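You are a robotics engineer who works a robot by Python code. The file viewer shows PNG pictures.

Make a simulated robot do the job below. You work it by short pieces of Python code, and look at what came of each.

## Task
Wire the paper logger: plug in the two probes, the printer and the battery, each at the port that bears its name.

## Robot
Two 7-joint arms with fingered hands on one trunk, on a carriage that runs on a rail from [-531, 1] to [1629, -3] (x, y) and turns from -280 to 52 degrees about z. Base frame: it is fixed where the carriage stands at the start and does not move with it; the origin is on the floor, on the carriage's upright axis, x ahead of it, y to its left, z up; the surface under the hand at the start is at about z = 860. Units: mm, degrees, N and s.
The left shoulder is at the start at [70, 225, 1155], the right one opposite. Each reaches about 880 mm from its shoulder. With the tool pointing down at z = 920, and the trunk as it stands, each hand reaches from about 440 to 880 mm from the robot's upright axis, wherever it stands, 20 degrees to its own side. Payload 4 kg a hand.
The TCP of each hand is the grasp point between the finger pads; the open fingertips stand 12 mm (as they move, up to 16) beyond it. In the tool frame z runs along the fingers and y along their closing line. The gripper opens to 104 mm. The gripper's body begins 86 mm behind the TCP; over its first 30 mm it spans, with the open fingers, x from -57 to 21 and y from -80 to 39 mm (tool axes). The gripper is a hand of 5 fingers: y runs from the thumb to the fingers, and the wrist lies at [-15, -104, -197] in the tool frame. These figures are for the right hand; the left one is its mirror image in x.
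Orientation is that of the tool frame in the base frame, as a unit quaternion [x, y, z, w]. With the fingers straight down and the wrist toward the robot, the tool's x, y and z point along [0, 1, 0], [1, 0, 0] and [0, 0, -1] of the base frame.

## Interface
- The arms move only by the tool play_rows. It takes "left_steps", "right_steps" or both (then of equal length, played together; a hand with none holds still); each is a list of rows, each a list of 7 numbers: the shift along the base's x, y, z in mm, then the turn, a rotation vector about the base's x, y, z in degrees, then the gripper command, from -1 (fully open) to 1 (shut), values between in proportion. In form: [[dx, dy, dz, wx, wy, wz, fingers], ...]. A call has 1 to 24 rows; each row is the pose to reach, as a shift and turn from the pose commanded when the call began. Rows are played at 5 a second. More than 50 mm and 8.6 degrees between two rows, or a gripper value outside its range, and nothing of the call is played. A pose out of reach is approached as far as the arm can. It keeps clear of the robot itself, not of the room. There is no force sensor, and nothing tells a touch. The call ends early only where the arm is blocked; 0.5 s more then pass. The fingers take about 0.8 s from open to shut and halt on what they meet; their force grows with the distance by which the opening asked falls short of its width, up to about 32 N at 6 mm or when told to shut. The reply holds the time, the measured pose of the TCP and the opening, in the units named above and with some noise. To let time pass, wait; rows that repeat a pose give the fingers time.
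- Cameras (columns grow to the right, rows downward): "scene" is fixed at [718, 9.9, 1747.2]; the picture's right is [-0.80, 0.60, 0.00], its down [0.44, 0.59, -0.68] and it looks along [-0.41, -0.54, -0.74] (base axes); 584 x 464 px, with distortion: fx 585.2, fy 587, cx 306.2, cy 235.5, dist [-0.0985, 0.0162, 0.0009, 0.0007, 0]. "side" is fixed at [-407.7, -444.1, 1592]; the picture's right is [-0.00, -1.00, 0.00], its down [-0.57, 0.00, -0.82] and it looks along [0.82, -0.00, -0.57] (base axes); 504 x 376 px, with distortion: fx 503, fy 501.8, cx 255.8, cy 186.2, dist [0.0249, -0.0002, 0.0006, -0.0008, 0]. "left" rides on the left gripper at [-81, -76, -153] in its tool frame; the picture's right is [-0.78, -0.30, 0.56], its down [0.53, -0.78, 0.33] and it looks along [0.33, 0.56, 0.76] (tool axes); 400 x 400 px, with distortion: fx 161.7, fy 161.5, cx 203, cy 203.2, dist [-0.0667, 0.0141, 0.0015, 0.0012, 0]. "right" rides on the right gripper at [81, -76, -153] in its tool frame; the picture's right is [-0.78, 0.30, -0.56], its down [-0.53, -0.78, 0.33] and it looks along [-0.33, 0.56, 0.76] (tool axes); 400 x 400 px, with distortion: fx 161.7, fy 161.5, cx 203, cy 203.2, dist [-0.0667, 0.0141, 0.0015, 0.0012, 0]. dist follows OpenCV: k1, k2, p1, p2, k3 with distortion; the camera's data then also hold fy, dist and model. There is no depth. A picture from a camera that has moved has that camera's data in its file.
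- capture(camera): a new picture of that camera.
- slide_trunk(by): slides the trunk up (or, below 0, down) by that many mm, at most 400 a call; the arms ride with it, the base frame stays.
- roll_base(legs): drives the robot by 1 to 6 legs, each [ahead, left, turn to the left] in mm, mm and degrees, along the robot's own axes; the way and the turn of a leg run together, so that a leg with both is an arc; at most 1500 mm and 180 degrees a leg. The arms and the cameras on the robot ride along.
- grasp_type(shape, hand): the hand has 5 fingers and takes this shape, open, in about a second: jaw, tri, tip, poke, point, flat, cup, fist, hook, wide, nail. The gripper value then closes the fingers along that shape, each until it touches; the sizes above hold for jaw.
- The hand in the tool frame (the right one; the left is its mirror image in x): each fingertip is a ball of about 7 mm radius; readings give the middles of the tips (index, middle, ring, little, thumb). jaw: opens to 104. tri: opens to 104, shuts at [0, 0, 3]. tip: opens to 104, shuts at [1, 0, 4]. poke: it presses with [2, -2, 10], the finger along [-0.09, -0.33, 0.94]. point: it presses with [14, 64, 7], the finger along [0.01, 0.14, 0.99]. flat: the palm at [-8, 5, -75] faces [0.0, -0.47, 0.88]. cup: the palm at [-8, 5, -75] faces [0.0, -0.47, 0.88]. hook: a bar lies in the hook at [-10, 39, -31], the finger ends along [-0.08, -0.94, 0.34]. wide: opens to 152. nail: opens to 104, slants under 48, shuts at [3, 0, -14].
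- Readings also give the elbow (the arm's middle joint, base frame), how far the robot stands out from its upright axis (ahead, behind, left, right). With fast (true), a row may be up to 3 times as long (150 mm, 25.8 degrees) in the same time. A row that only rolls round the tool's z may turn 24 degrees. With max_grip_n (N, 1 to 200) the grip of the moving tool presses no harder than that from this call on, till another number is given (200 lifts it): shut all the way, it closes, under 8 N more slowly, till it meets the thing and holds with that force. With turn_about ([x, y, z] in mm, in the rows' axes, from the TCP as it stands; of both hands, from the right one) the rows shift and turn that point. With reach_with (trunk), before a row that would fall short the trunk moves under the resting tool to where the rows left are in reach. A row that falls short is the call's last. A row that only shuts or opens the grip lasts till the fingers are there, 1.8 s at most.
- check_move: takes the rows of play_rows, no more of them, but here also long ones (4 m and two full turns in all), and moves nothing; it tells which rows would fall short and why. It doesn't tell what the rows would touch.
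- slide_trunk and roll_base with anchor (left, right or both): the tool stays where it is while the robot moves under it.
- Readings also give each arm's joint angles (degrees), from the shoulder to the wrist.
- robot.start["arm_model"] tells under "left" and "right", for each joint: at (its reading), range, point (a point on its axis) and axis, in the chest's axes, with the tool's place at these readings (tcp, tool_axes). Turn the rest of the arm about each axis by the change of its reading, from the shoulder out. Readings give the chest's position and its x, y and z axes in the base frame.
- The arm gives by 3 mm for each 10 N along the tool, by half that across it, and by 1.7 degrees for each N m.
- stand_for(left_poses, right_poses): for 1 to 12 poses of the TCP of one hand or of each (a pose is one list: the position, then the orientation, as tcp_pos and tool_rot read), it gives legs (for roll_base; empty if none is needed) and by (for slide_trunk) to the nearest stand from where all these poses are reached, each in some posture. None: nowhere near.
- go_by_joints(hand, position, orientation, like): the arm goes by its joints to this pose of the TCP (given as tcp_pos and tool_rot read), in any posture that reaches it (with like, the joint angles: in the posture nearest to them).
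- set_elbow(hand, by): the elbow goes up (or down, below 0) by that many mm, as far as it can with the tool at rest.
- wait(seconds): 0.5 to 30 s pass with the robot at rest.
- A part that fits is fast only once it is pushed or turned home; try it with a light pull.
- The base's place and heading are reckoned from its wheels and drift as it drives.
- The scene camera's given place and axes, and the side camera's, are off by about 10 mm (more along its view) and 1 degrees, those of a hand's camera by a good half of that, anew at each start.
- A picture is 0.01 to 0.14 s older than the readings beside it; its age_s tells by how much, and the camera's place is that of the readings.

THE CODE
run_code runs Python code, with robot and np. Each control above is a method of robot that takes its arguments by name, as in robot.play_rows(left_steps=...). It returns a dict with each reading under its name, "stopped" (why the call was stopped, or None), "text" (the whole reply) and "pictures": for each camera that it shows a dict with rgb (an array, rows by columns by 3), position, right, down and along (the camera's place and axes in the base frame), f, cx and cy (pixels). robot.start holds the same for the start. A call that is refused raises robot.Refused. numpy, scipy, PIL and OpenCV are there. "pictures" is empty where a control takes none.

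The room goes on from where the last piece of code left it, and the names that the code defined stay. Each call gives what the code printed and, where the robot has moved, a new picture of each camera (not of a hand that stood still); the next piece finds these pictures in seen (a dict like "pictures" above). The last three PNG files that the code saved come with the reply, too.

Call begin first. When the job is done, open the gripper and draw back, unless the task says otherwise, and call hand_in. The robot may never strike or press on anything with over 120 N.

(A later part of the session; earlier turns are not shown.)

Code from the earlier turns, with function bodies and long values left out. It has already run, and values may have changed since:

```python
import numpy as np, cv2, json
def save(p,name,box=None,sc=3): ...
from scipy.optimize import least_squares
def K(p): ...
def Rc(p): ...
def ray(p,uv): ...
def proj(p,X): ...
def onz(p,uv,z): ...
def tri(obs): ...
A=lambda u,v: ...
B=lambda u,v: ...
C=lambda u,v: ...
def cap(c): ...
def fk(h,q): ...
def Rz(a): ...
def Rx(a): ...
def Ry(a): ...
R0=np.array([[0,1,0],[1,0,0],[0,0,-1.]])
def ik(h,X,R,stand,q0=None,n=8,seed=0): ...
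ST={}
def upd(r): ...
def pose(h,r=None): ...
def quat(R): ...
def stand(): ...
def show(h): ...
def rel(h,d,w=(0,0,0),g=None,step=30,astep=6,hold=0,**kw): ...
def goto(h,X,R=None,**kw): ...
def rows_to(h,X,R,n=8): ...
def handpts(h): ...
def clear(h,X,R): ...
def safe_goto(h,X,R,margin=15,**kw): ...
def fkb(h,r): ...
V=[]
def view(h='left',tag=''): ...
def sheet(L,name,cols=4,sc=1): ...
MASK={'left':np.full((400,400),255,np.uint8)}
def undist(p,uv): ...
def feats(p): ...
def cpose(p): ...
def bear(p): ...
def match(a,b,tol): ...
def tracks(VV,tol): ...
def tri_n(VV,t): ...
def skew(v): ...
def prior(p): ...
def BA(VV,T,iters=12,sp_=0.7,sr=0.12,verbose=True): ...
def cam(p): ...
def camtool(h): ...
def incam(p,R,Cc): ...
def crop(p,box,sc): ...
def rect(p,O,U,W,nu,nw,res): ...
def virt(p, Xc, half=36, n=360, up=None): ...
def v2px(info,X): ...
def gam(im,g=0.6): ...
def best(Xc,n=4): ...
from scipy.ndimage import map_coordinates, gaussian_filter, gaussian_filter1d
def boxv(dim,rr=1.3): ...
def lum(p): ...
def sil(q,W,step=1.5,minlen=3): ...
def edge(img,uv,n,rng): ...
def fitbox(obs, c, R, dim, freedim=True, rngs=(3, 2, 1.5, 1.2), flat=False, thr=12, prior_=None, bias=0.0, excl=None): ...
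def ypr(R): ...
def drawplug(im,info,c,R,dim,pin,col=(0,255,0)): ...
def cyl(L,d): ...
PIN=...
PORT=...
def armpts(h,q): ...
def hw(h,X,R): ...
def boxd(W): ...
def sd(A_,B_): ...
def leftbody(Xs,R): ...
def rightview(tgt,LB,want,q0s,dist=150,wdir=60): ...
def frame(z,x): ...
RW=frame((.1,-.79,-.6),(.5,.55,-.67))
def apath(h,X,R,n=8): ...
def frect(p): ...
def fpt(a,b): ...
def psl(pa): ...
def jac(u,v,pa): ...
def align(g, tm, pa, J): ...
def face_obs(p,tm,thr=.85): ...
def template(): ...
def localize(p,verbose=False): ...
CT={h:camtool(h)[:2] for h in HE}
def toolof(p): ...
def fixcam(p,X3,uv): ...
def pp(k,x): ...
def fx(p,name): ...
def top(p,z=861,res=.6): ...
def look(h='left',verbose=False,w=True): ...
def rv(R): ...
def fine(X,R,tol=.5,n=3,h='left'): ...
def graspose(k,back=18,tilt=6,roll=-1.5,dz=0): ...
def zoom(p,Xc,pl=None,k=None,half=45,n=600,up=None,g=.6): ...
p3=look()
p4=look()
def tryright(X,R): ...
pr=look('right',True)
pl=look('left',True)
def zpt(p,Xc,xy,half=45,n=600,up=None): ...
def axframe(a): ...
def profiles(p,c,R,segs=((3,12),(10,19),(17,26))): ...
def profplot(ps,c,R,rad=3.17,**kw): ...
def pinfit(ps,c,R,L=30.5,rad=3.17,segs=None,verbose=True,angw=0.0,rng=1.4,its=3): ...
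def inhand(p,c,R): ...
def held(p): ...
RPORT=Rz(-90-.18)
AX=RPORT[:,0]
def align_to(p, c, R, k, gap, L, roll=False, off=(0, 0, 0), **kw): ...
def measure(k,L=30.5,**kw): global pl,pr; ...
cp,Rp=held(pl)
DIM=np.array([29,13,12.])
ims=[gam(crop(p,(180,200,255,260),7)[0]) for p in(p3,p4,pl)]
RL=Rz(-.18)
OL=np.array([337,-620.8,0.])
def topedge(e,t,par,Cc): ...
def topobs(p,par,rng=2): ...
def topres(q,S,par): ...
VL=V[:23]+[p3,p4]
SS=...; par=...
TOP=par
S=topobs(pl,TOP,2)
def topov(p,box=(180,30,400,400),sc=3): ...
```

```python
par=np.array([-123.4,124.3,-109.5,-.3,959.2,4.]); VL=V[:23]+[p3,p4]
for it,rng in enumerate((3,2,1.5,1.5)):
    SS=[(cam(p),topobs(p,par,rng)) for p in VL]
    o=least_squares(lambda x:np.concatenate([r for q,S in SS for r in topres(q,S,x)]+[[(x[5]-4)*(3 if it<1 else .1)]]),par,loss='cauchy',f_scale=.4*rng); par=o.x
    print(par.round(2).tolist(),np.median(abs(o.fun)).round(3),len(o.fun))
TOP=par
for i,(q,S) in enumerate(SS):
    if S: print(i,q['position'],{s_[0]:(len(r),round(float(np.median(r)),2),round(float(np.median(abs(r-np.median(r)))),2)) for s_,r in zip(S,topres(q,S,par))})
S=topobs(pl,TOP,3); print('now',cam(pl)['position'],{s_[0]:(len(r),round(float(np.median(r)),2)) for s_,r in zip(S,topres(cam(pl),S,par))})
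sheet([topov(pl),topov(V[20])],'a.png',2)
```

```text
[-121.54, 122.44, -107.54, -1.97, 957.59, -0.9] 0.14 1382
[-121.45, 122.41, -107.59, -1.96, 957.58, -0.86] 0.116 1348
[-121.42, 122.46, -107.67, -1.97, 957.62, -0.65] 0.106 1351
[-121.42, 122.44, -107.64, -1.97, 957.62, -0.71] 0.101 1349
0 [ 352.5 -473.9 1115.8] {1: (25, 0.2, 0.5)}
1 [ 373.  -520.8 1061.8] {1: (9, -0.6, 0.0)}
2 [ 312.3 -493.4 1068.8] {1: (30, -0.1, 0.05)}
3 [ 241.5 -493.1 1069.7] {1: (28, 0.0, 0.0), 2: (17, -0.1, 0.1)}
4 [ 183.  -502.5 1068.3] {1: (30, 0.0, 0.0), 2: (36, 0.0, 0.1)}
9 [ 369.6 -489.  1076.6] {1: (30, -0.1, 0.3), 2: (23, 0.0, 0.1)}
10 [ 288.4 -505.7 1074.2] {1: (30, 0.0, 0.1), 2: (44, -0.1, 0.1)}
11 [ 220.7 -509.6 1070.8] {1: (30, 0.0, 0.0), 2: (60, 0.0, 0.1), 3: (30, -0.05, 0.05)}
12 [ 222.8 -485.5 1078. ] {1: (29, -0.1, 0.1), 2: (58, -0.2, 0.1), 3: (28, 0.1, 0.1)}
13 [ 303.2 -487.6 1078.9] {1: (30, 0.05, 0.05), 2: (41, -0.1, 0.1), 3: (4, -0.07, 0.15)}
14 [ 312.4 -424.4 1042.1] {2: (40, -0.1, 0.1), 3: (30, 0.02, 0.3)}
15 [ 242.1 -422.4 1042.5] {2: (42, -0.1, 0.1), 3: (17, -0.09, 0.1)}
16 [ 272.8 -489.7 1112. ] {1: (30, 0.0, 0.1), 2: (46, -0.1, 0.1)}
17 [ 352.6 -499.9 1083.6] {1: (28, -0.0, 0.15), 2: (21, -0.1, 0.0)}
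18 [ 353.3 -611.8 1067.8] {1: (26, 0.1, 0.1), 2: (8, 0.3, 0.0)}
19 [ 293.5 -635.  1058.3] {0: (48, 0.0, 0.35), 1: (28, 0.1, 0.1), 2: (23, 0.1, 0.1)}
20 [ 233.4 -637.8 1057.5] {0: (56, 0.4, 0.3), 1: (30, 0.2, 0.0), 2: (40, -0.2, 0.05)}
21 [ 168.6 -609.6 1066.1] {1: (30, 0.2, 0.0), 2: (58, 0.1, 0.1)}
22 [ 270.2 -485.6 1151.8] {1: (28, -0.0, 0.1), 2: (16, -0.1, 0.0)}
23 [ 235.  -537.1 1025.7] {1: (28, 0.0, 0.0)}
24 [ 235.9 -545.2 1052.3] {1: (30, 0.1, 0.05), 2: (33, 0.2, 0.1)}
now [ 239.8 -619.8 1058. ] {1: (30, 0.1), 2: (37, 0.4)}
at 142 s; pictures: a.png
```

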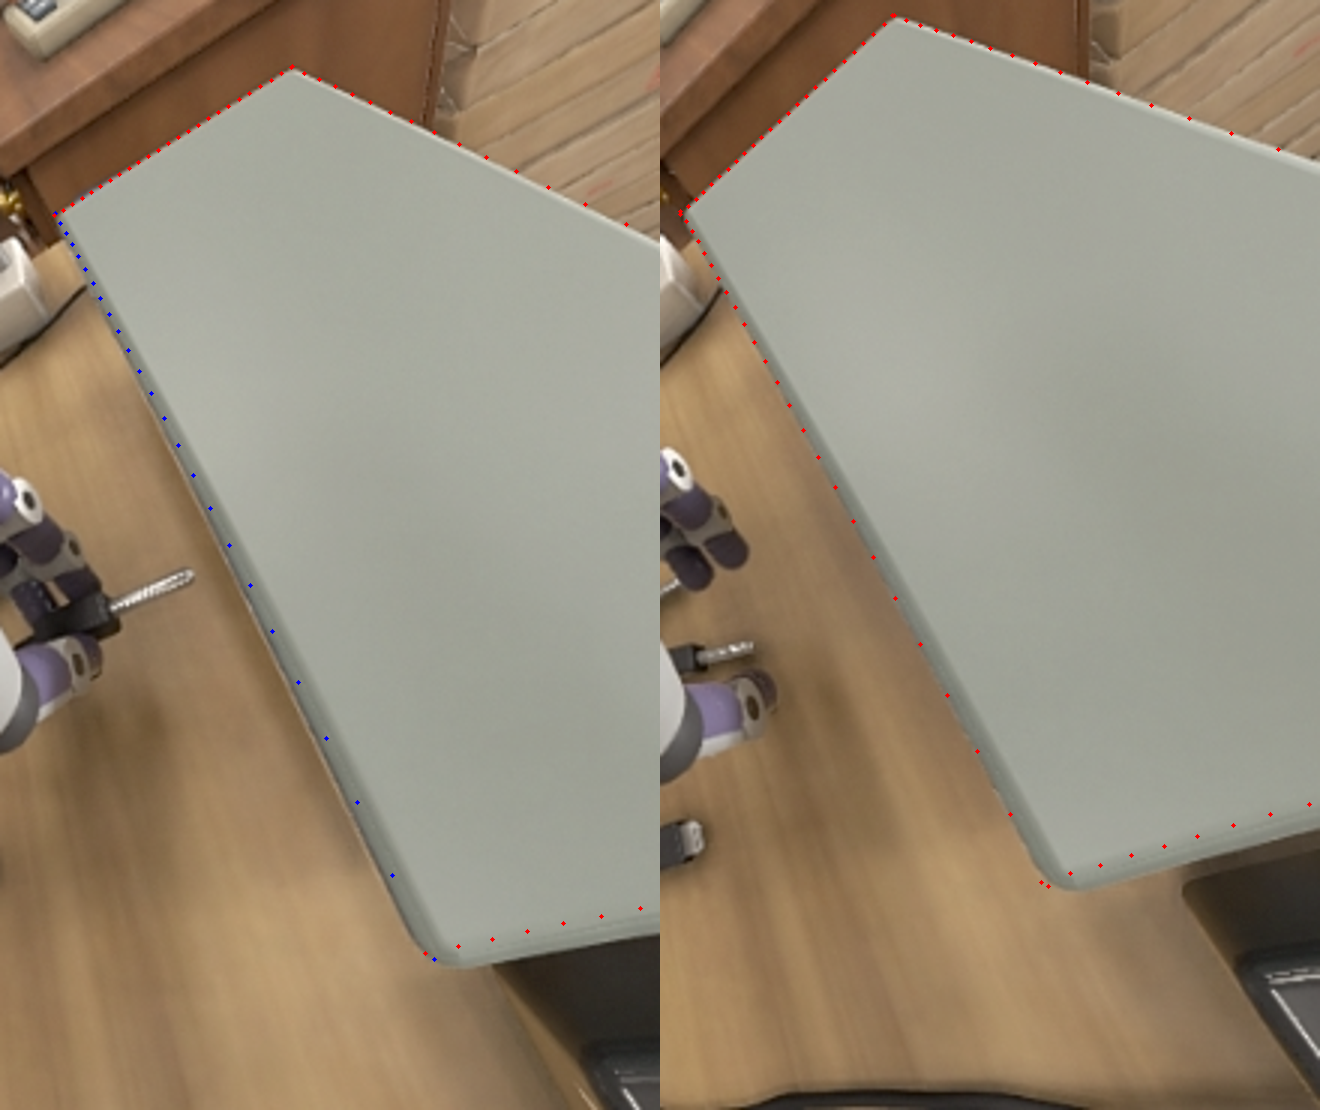

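```python
print(ST['chest position'])
FKO=np.array([.4,-.3,-.2])
def refine(p):
    if p['h']!='left': return p
    R1,C1=p['Rw'],p['C']; Rt,Ct=CT['left']; S=[s_ for s_ in topobs(p,TOP,1.5) if s_[0] in(1,2) and len(s_[1])>12]
    def f(x):
        Cc=C1+x; q=incam(p,R1,Cc); X=Cc-R1.T@Rt@Ct
        return np.r_[x/p['sd'],(X-p['fk'][0]-FKO)/[.45,.8,.65],(X-p['tcp'][0])/.7,[np.median(r)/.15 for r in topres(q,S,TOP)]]
    o=least_squares(f,np.zeros(3),diff_step=None,x_scale=1); p['C']=C1+o.x; p['sd']=np.sqrt(np.diag(np.linalg.inv(o.jac.T@o.jac))); return p
def look(h='left',verbose=False,w=True):
    if w: upd(robot.wait(seconds=0.5))
    p=cap(h); p['tcp']=pose(h); p['fk']=fkb(h,ST); p['h']=h; p['tips']=ST[h+'_fingertips']; localize(p,verbose); refine(p); p['tool']=toolof(p); return p
a=pl['C'].copy(); refine(pl); pl['tool']=toolof(pl); print((pl['C']-a).round(2).tolist(),pl['sd'].round(2).tolist(),pl['tool'][0]-pl['fk'][0],pl['tool'][0]-pl['tcp'][0])
def lowedge(p,c,R,segs,rad=3.25):
    pf,W,_=profiles(p,c,R,segs); t=np.arange(161)*.1-8; o=[]
    for x in pf:
        g=gaussian_filter1d(x@[.5,.5,0],2,order=1); m=abs(t-rad)<1.5; o.append(round(t[m][g[m].argmax()]-rad,2))
    return np.array(o),W
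def report(k,L=30.5,segs=((3,10),(8,15),(13,20),(18,26)),rad=3.17,img=True):
    global pr,pl
    pr=look('right'); pl=look('left',w=False); c,R=held(pl)
    print('tip-port',(c+R[:,0]*L-PORT[k]).round(2).tolist(),'ypr',ypr(R),'sd',pl['sd'].round(2).tolist(),'open',ST['left_opening'],'tips',np.array(ST['left_fingertips'])[[0,1,4]].tolist())
    o,W=lowedge(pr,c,R,segs,rad+.08); print('  right view: pin lower by',o.tolist(),W.round(2).tolist())
    if img:
        save(profplot((pr,pl),c,R,rad),'a.png',sc=1); sheet([zoom(pr,c),zoom(pl,c),zoom(pr,c,(c,R,DIM),k),zoom(pl,c,(c,R,DIM),k)],'b.png',2)
    return c,R
c,R=held(pl); R=R@Ry(-.7); IH=inhand(pl,c+[0,0,-.1],R); c,R=held(pl)
align_to(pl,c,R,'M',3,30.5,step=4); c,R=report('M')
```

```text
[-80.0, 0.6, 1395.8]
[0.72, -0.36, -0.07] [0.27, 0.18, 0.15] [-0.4 -0.6  0.2] [-0.3 -0.5  1. ]
move [-0.07, -7.01, 1.13] [0.66, -0.0, 0.19]
tip-port [-0.99, 2.37, 0.69] ypr [-0.41, 0.23, 0.14] sd [0.27, 0.17, 0.15] open 6.0 tips [[-7.9, 8.7, 4.0], [10.6, 9.4, 3.2], [1.1, -13.2, 2.6]]
  right view: pin lower by [0.55, 0.45, 0.45, 0.25] [-0.3, -0.0, -0.95]
at 144 s; pictures: scene, left, side, a.png, b.png
```

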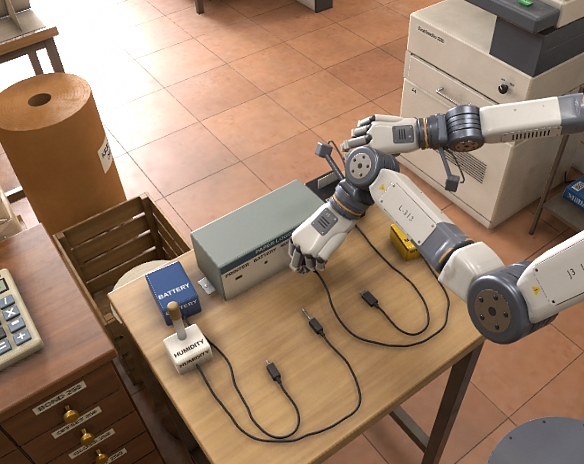

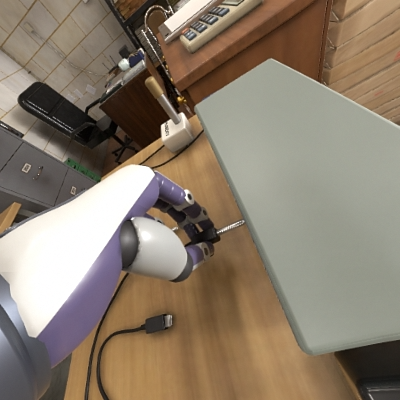

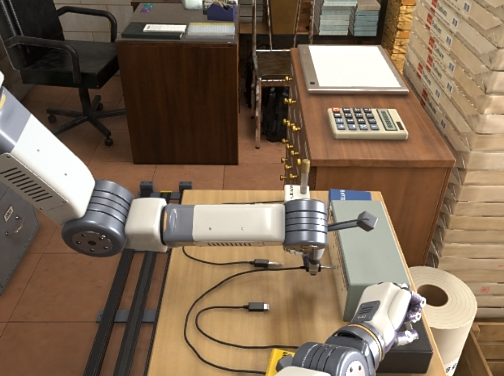

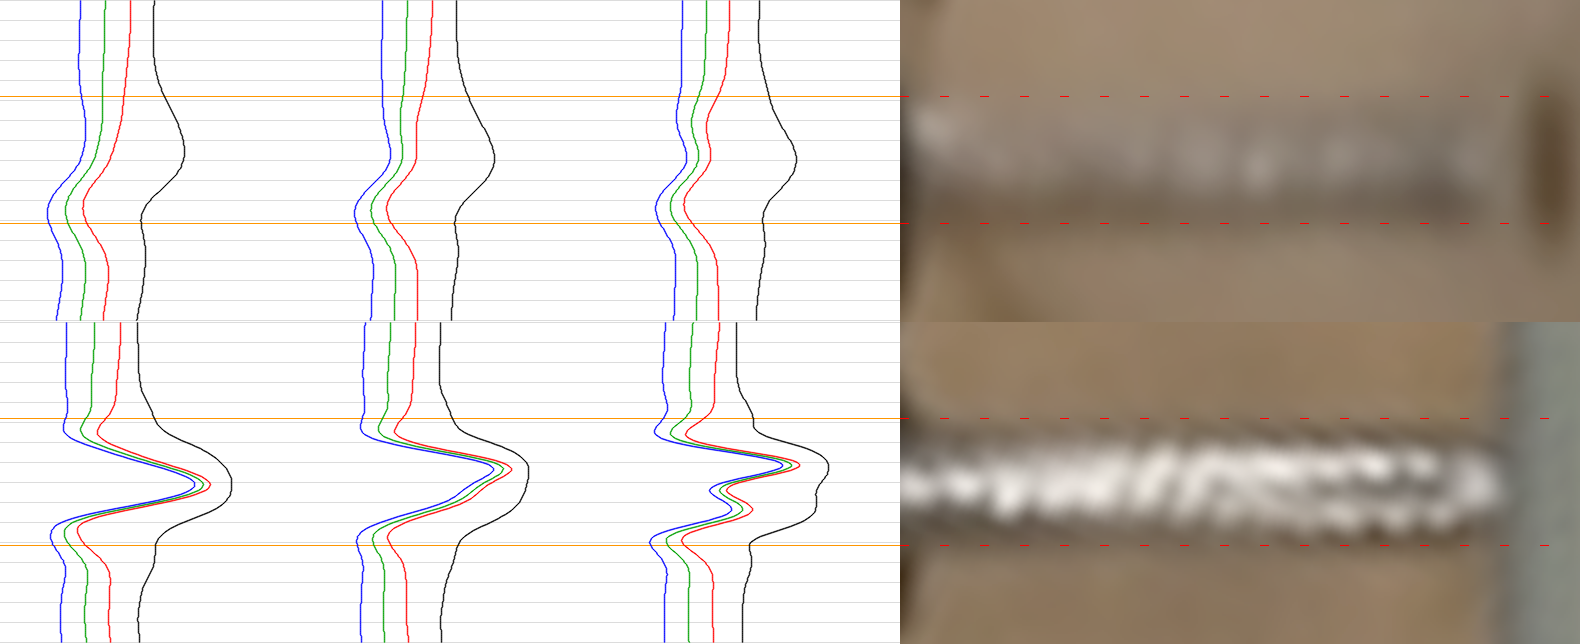

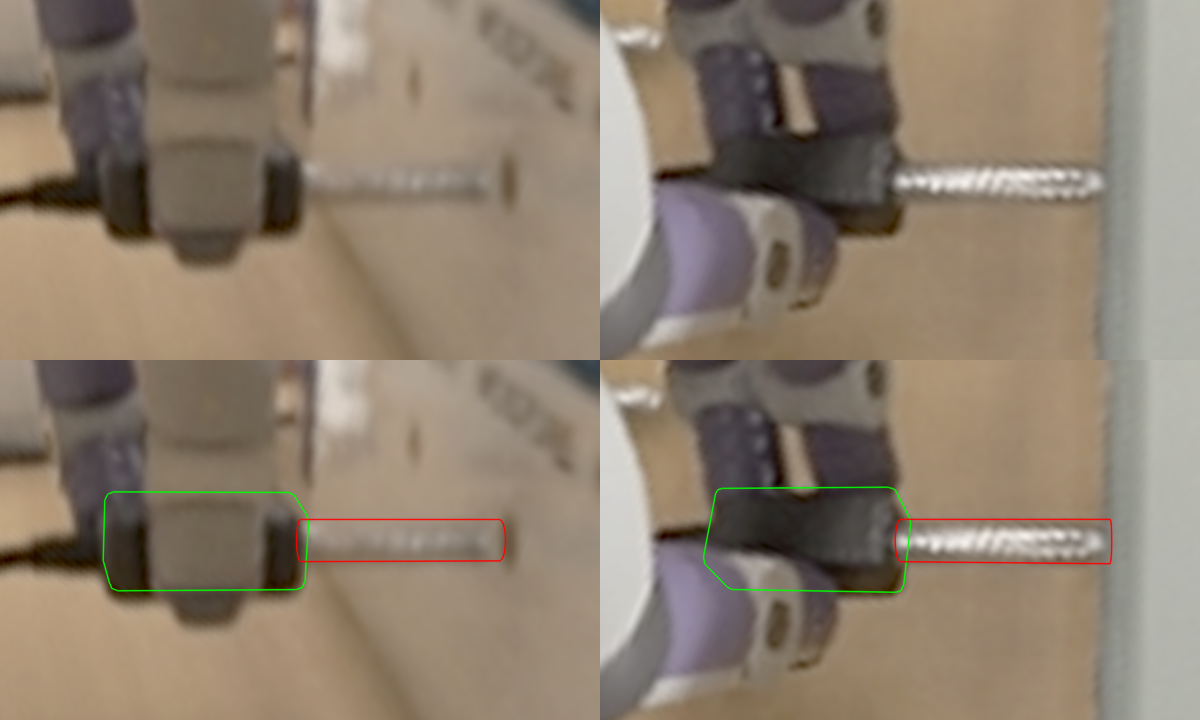

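```python
IH=inhand(pl,c+np.array([-.1,0.7,-.4]),R); PIN['M']=PIN['H']=cyl(30,6.35)
rel('left',(0.9,0,-.3)); c,R=report('M',30,img=False)
e=c+R[:,0]*30-PORT['M']
if max(abs(e[0]),abs(e[2]))>.5: rel('left',(-e[0]*.8,0,-e[2]*.8)); c,R=report('M',30,img=False)
for i in range(2):
    rel('left',AX*4,step=1.5); c,R=report('M',30,img=i==1)
```

```text
tip-port [1.31, 3.52, -0.16] ypr [-0.39, 0.21, 0.13] sd [0.27, 0.16, 0.15] open 5.6 tips [[-9.8, 8.2, 4.1], [9.9, 10.5, 3.8], [1.6, -12.3, 1.7]]
  right view: pin lower by [-1.05, -1.15, -1.25, -1.35] [-0.3, -0.0, -0.95]
tip-port [-0.79, 3.51, -0.07] ypr [-0.4, 0.21, 0.15] sd [0.27, 0.17, 0.15] open 6.4 tips [[-7.1, 9.1, 3.7], [8.6, 9.1, 3.4], [1.0, -12.3, 1.9]]
  right view: pin lower by [-0.75, -0.95, -1.25, -1.45] [-0.3, -0.0, -0.95]
tip-port [1.34, -1.84, -0.48] ypr [0.13, 0.1, 0.13] sd [0.26, 0.16, 0.15] open 4.9 tips [[-11.6, 6.7, 3.9], [10.7, 9.1, 3.1], [-0.8, -13.2, 2.6]]
  right view: pin lower by [-0.35, -0.35, -0.65, -0.85] [-0.3, -0.0, -0.95]
tip-port [0.46, -4.27, -0.49] ypr [0.24, 0.13, 0.12] sd [0.27, 0.16, 0.16] open 4.9 tips [[-10.5, 8.0, 4.0], [7.8, 8.7, 2.9], [0.1, -11.7, 3.3]]
  right view: pin lower by [0.05, -0.05, -0.15, -0.25] [-0.3, -0.0, -0.95]
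at 151 s; pictures: scene, left, side, a.png, b.png
```

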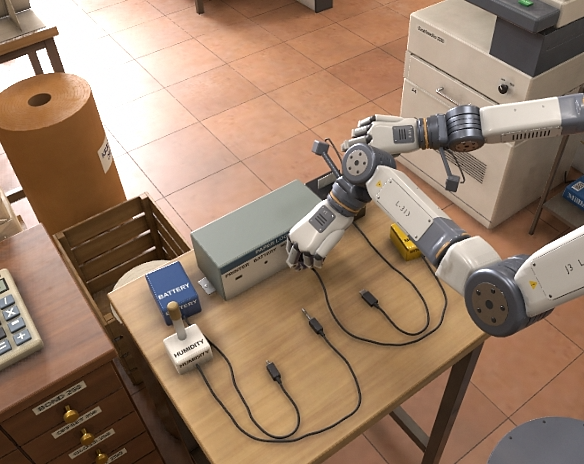

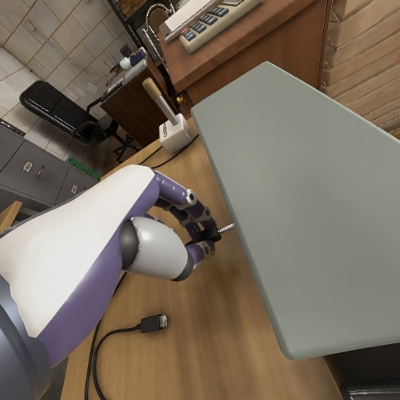

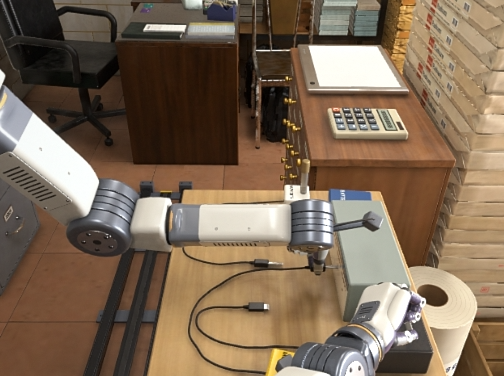

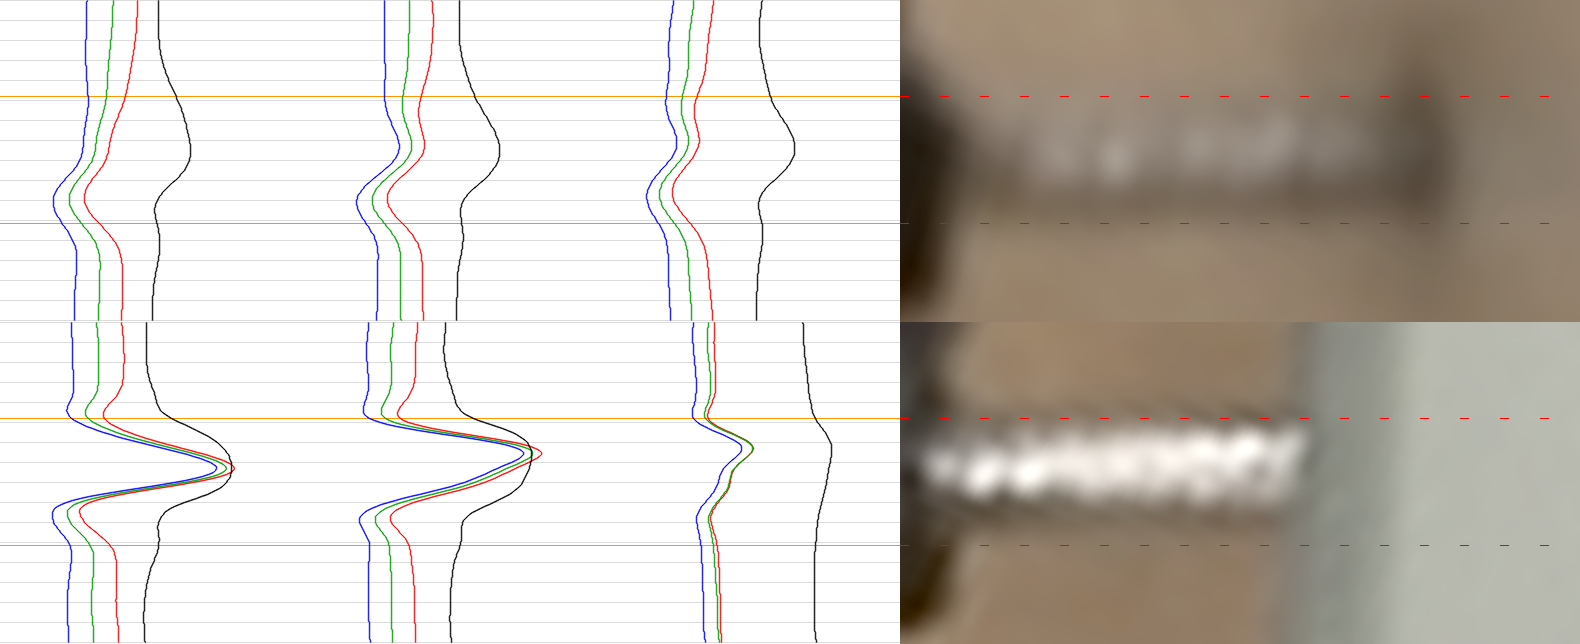

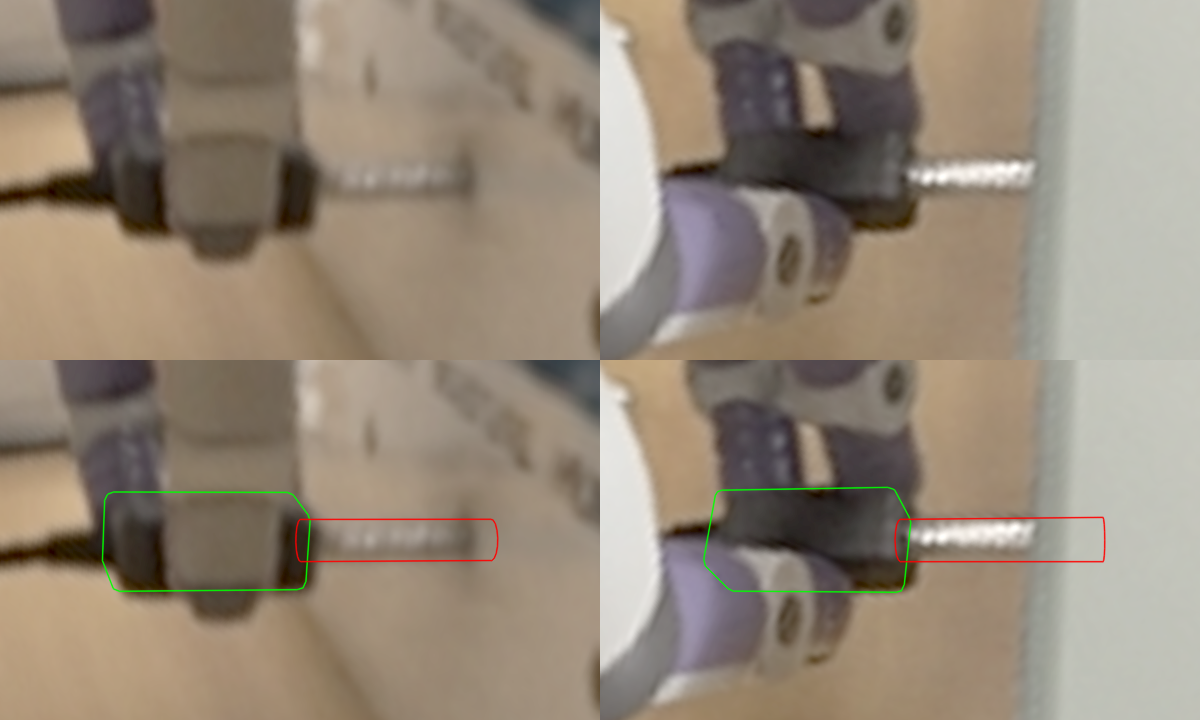

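```python
rel('left',AX*10+[-.3,0,0],step=2.5); c,R=report('M',30,img=False); z1=zoom(pr,PORT['M']+[0,20,0])
rel('left',AX*10,step=2.5); c,R=report('M',30,img=False); z2=zoom(pr,PORT['M']+[0,20,0])
sheet([z1,z2,zoom(pl,c)],'a.png',2); show('left')
```

```text
tip-port [1.76, -10.77, -0.76] ypr [0.44, -0.11, 0.19] sd [0.27, 0.16, 0.16] open 4.9 tips [[-14.2, 6.5, 3.8], [9.5, 9.4, 3.4], [-1.6, -12.6, 3.2]]
  right view: pin lower by [-0.05, -0.05, -0.15, -0.35] [-0.3, -0.0, -0.95]
tip-port [0.34, -18.83, 0.17] ypr [0.17, -0.23, 0.12] sd [0.27, 0.15, 0.16] open 5.4 tips [[-7.7, 7.7, 4.5], [11.0, 9.2, 3.4], [1.3, -12.5, 2.7]]
  right view: pin lower by [0.35, 0.15, -0.45, 1.45] [-0.3, 0.0, -0.95]
left [ 309.6 -595.   914.6] rv [-8.1 -1.8  3.2] open 5.4 q [28.0, 11.3, -10.2, 65.9, -24.5, -89.7, 98.7] elb [211.6, -238.1, 1112.0] stop None
at 154 s; pictures: scene, left, side, a.png
```

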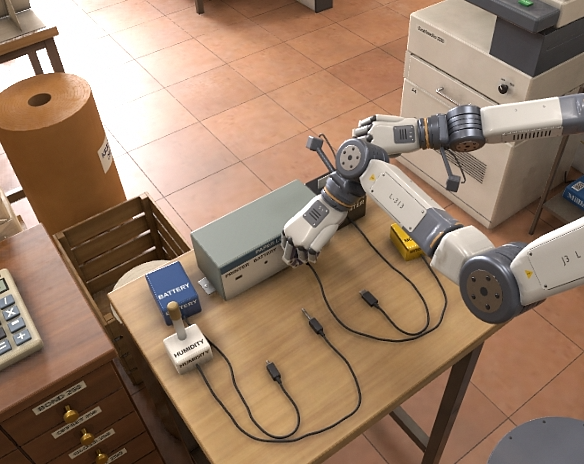

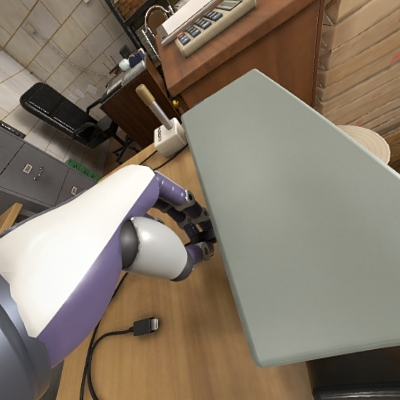

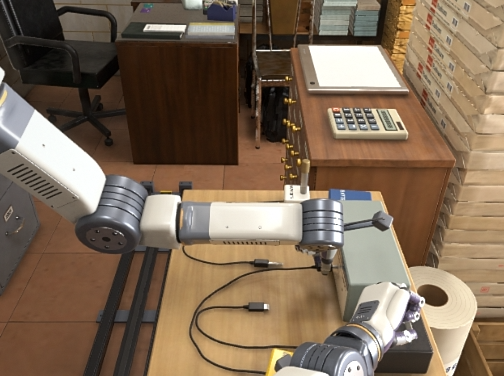

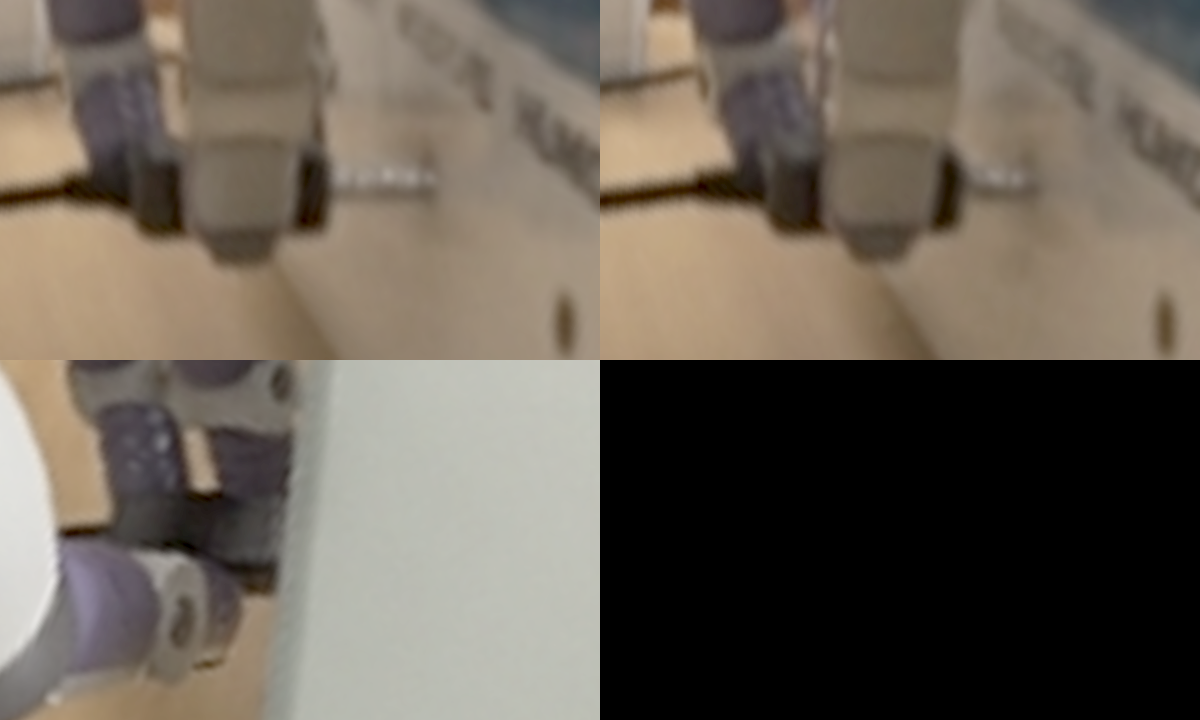

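```python
zs=[]
for i in range(3):
    y0=pl['tool'][0].copy(); rel('left',AX*3,step=1.5); c,R=report('M',30,img=False); print('   advance',(pl['tool'][0]-y0).round(2).tolist(),ST['left_tcp_pos']); zs.append(zoom(pr,PORT['M']+[0,20,0]))
sheet(zs+[zoom(pl,c)],'a.png',2)
```

```text
tip-port [1.23, -20.4, -0.47] ypr [0.29, -0.29, 0.2] sd [0.28, 0.15, 0.17] open 5.4 tips [[-7.4, 7.1, 4.1], [11.0, 9.2, 3.4], [1.3, -13.1, 2.7]]
  right view: pin lower by [0.05, 0.05, -0.15, 1.45] [-0.3, 0.0, -0.95]
   advance [0.79, -1.58, -0.6] [309.4, -595.6, 914.9]
tip-port [0.8, -26.01, 0.15] ypr [0.3, -0.14, 0.2] sd [0.28, 0.16, 0.17] open 5.4 tips [[-7.9, 8.3, 4.3], [11.0, 9.2, 3.4], [1.3, -13.1, 2.7]]
  right view: pin lower by [0.75, 1.25, 1.45, -1.45] [-0.3, 0.0, -0.95]
   advance [-0.44, -5.59, 0.5] [308.9, -602.1, 914.8]
tip-port [0.51, -28.71, -0.01] ypr [0.26, -0.16, 0.23] sd [0.28, 0.13, 0.17] open 5.4 tips [[-7.6, 7.9, 3.6], [9.3, 9.4, 3.3], [1.5, -12.6, 2.5]]
  right view: pin lower by [1.45, -0.35, -1.45, -1.45] [-0.3, 0.0, -0.95]
   advance [-0.26, -2.7, -0.14] [309.5, -604.5, 914.6]
at 158 s; pictures: scene, left, side, a.png
```

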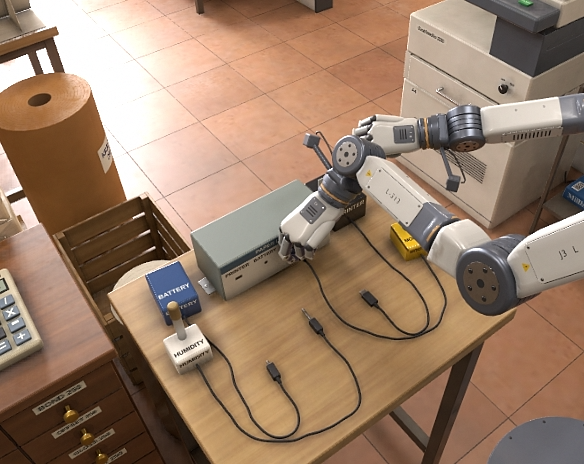

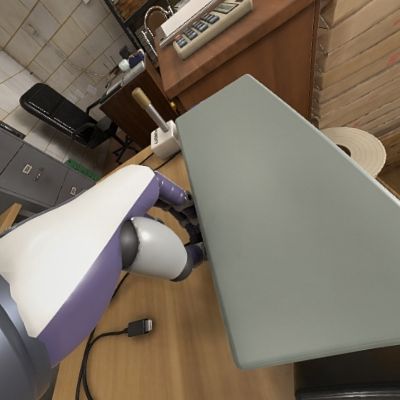

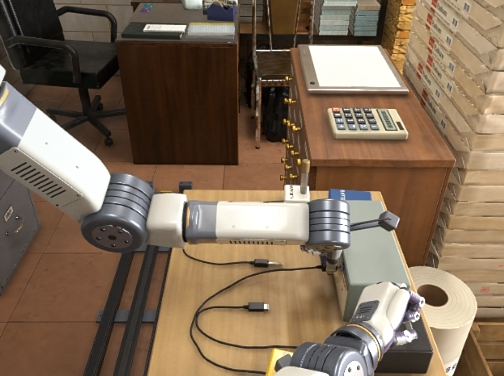

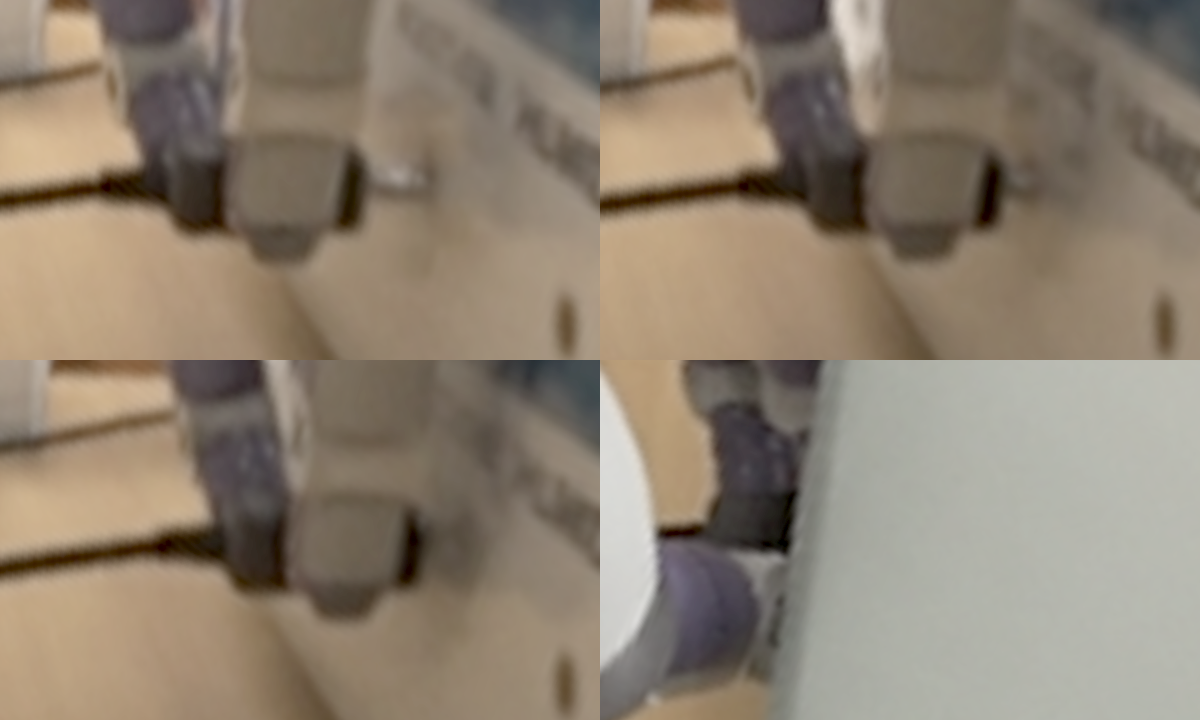

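```python
def frontov(p,k,w=6.5,h=6,gaps=(0,)):
    im,info=virt(p,PORT[k]+[0,14,0],30,600); im=gam(im,.6)
    for g in gaps:
        for z in(-1,1):
            a=v2px(info,np.array([PORT[k]+[-w,g,z*(h+3)],PORT[k]+[-w,g,z*(h+8)]])); cv2.line(im,tuple(a[0].astype(int)),tuple(a[1].astype(int)),(255,0,0) if g==0 else (0,255,0),1)
    return im
zs=[frontov(pr,'M',gaps=(0,29))]
for i in range(3):
    y0=pl['tool'][0].copy(); rel('left',AX*2.5,step=1.25); c,R=report('M',30,img=False); print('   advance',(pl['tool'][0]-y0).round(2).tolist(),ST['left_tcp_pos']); zs.append(frontov(pr,'M',gaps=(0,29)))
sheet(zs,'a.png',2)
```

```text
tip-port [0.73, -30.77, 0.01] ypr [0.25, -0.13, 0.22] sd [0.27, 0.15, 0.17] open 5.4 tips [[-7.6, 7.9, 3.6], [9.3, 9.4, 3.3], [2.1, -12.9, 2.9]]
  right view: pin lower by [1.45, -1.45, -1.45, -1.45] [-0.3, 0.0, -0.95]
   advance [0.23, -2.06, -0.01] [309.0, -605.4, 913.8]
tip-port [1.51, -30.43, -0.39] ypr [0.51, -0.4, 0.19] sd [0.28, 0.14, 0.17] open 5.1 tips [[-9.4, 6.7, 3.1], [7.4, 9.0, 2.2], [1.2, -13.9, 2.6]]
  right view: pin lower by [0.35, -1.45, -1.45, -1.45] [-0.3, 0.0, -0.95]
   advance [0.57, 0.32, -0.18] [309.4, -605.0, 913.7]
tip-port [3.53, -30.7, -1.23] ypr [0.79, -0.64, 0.28] sd [0.28, 0.13, 0.17] open 5.5 tips [[-10.7, 6.9, 4.3], [11.8, 11.1, 3.1], [0.2, -14.3, 3.4]]
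  right view: pin lower by [1.45, 1.35, -1.15, -1.45] [-0.3, 0.01, -0.95]
   advance [1.79, -0.29, -0.64] [311.6, -603.7, 914.6]
at 162 s; pictures: scene, side, a.png
```

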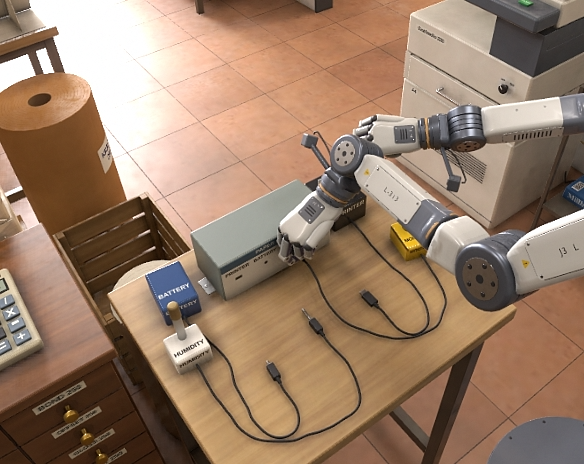

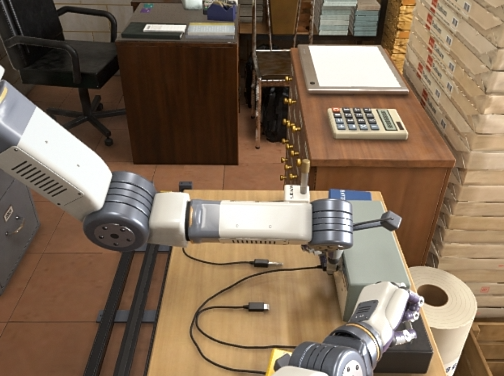

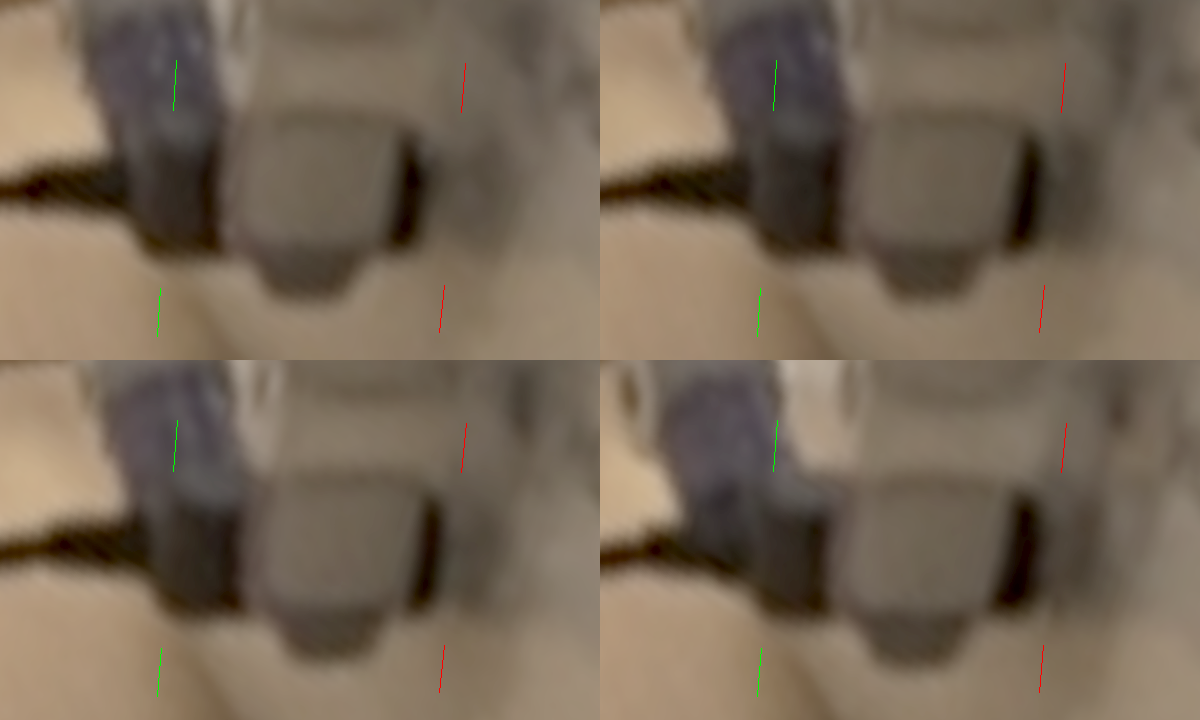

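```python
rel('left',-AX*5.5,step=2); c,R=report('M',30,img=False); zs=[frontov(pr,'M',gaps=(0,29))]
rel('left',(0,0,0),g=0.45,hold=3); print(ST['left_opening']); p=look(); print(p['tool'][0])
rel('left',(0,6,0),step=3); rel('left',(0,25,30),step=10)
pr=look('right'); zs.append(frontov(pr,'M',gaps=(0,29)))
goto('left',(320,-520,945),Rx(-25)@R0,step=15); pl=look('left',True)
DIM=np.array([29.2,13.3,12.]); zs+=[frontov(pl,'M',gaps=(0,29)),zoom(pl,PORT['M']+[0,14,0],(PORT['M'],RPORT,DIM),'M',half=30)]
sheet(zs,'a.png',2)
```

```text
tip-port [2.44, -28.41, -0.55] ypr [0.77, -0.28, 0.18] sd [0.28, 0.15, 0.17] open 5.5 tips [[-10.7, 6.9, 4.3], [8.4, 10.5, 3.2], [0.2, -14.3, 3.4]]
  right view: pin lower by [1.45, 1.45, -1.45, -1.45] [-0.3, 0.0, -0.95]
30.3
[ 310.3 -606.8  913.1]
left loc n 111 face 12 shift [-0.71, 0.2, 0.61] sd [0.05, 0.08, 0.12]
at 170 s; pictures: scene, right, left, side, a.png
```

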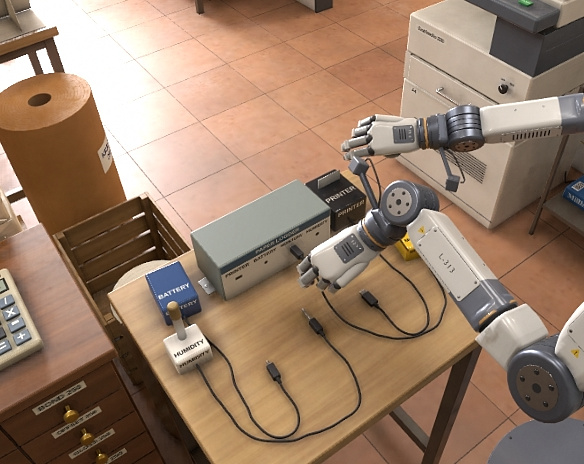

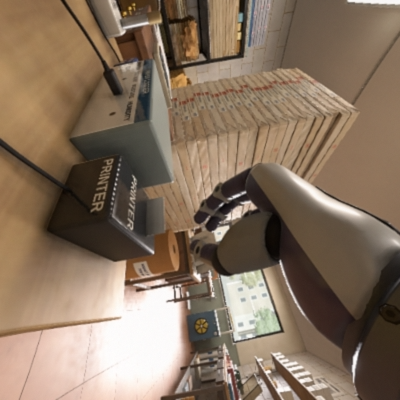

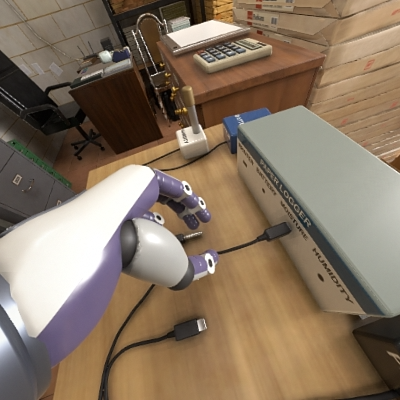

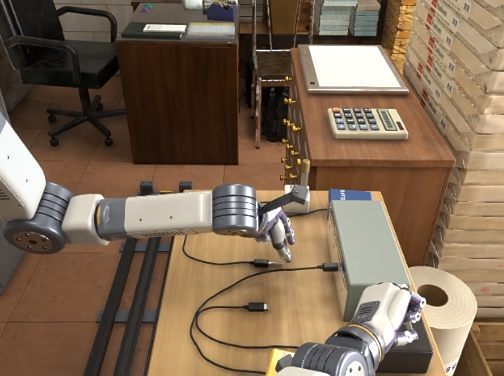

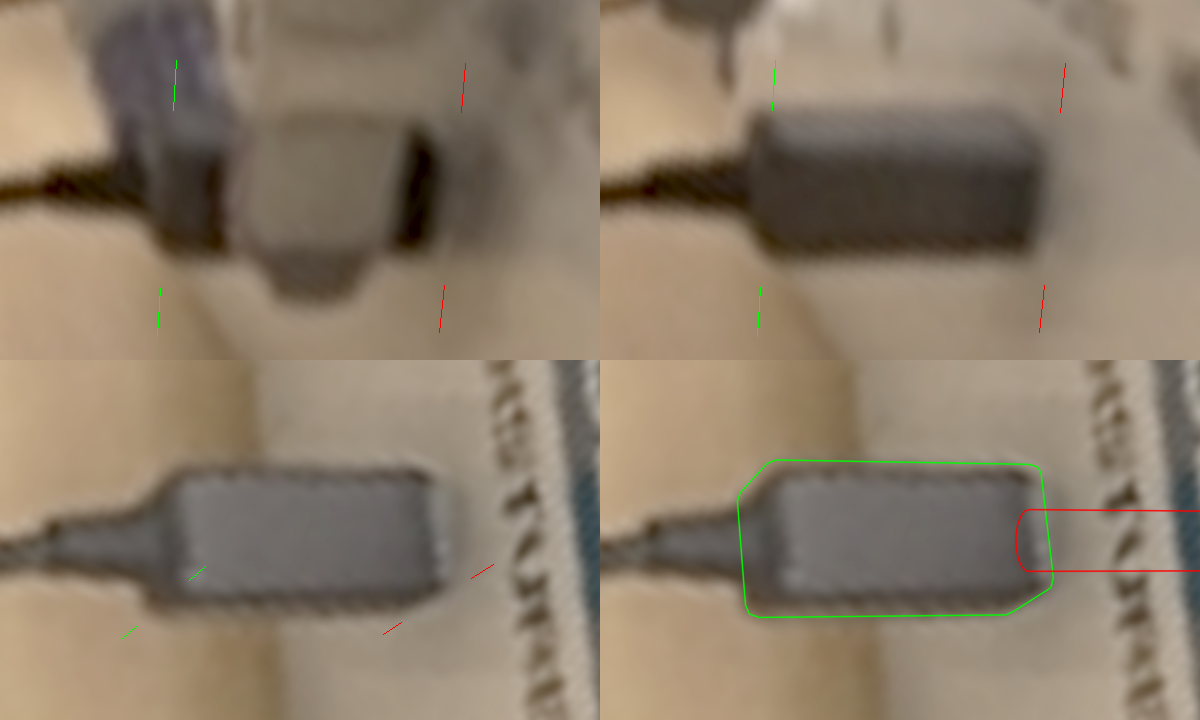

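```python
c,R,dim,e,_=fitbox([(pr,cam(pr),None),(pl,cam(pl),MASK['left'])],PORT['M'],RPORT,DIM,freedim=False,rngs=(2,1.5,1.2),thr=8); print((c-PORT['M']).round(2).tolist(),ypr(R),e)
safe_goto('right',(-20,-680,1010),Rz(10)@RW)
goto('left',(400,-500,960),Rx(-10)@R0,step=20); pl=look()
def fixcap(n): return fx(cap(n),n)
save(top(fixcap('side')),'a.png',sc=1)
```

```text
[-0.34, 0.56, 0.1] [-1.54, 1.23, 6.69] (0.093, 66)
at 174 s; pictures: scene, right, left, side, a.png
```

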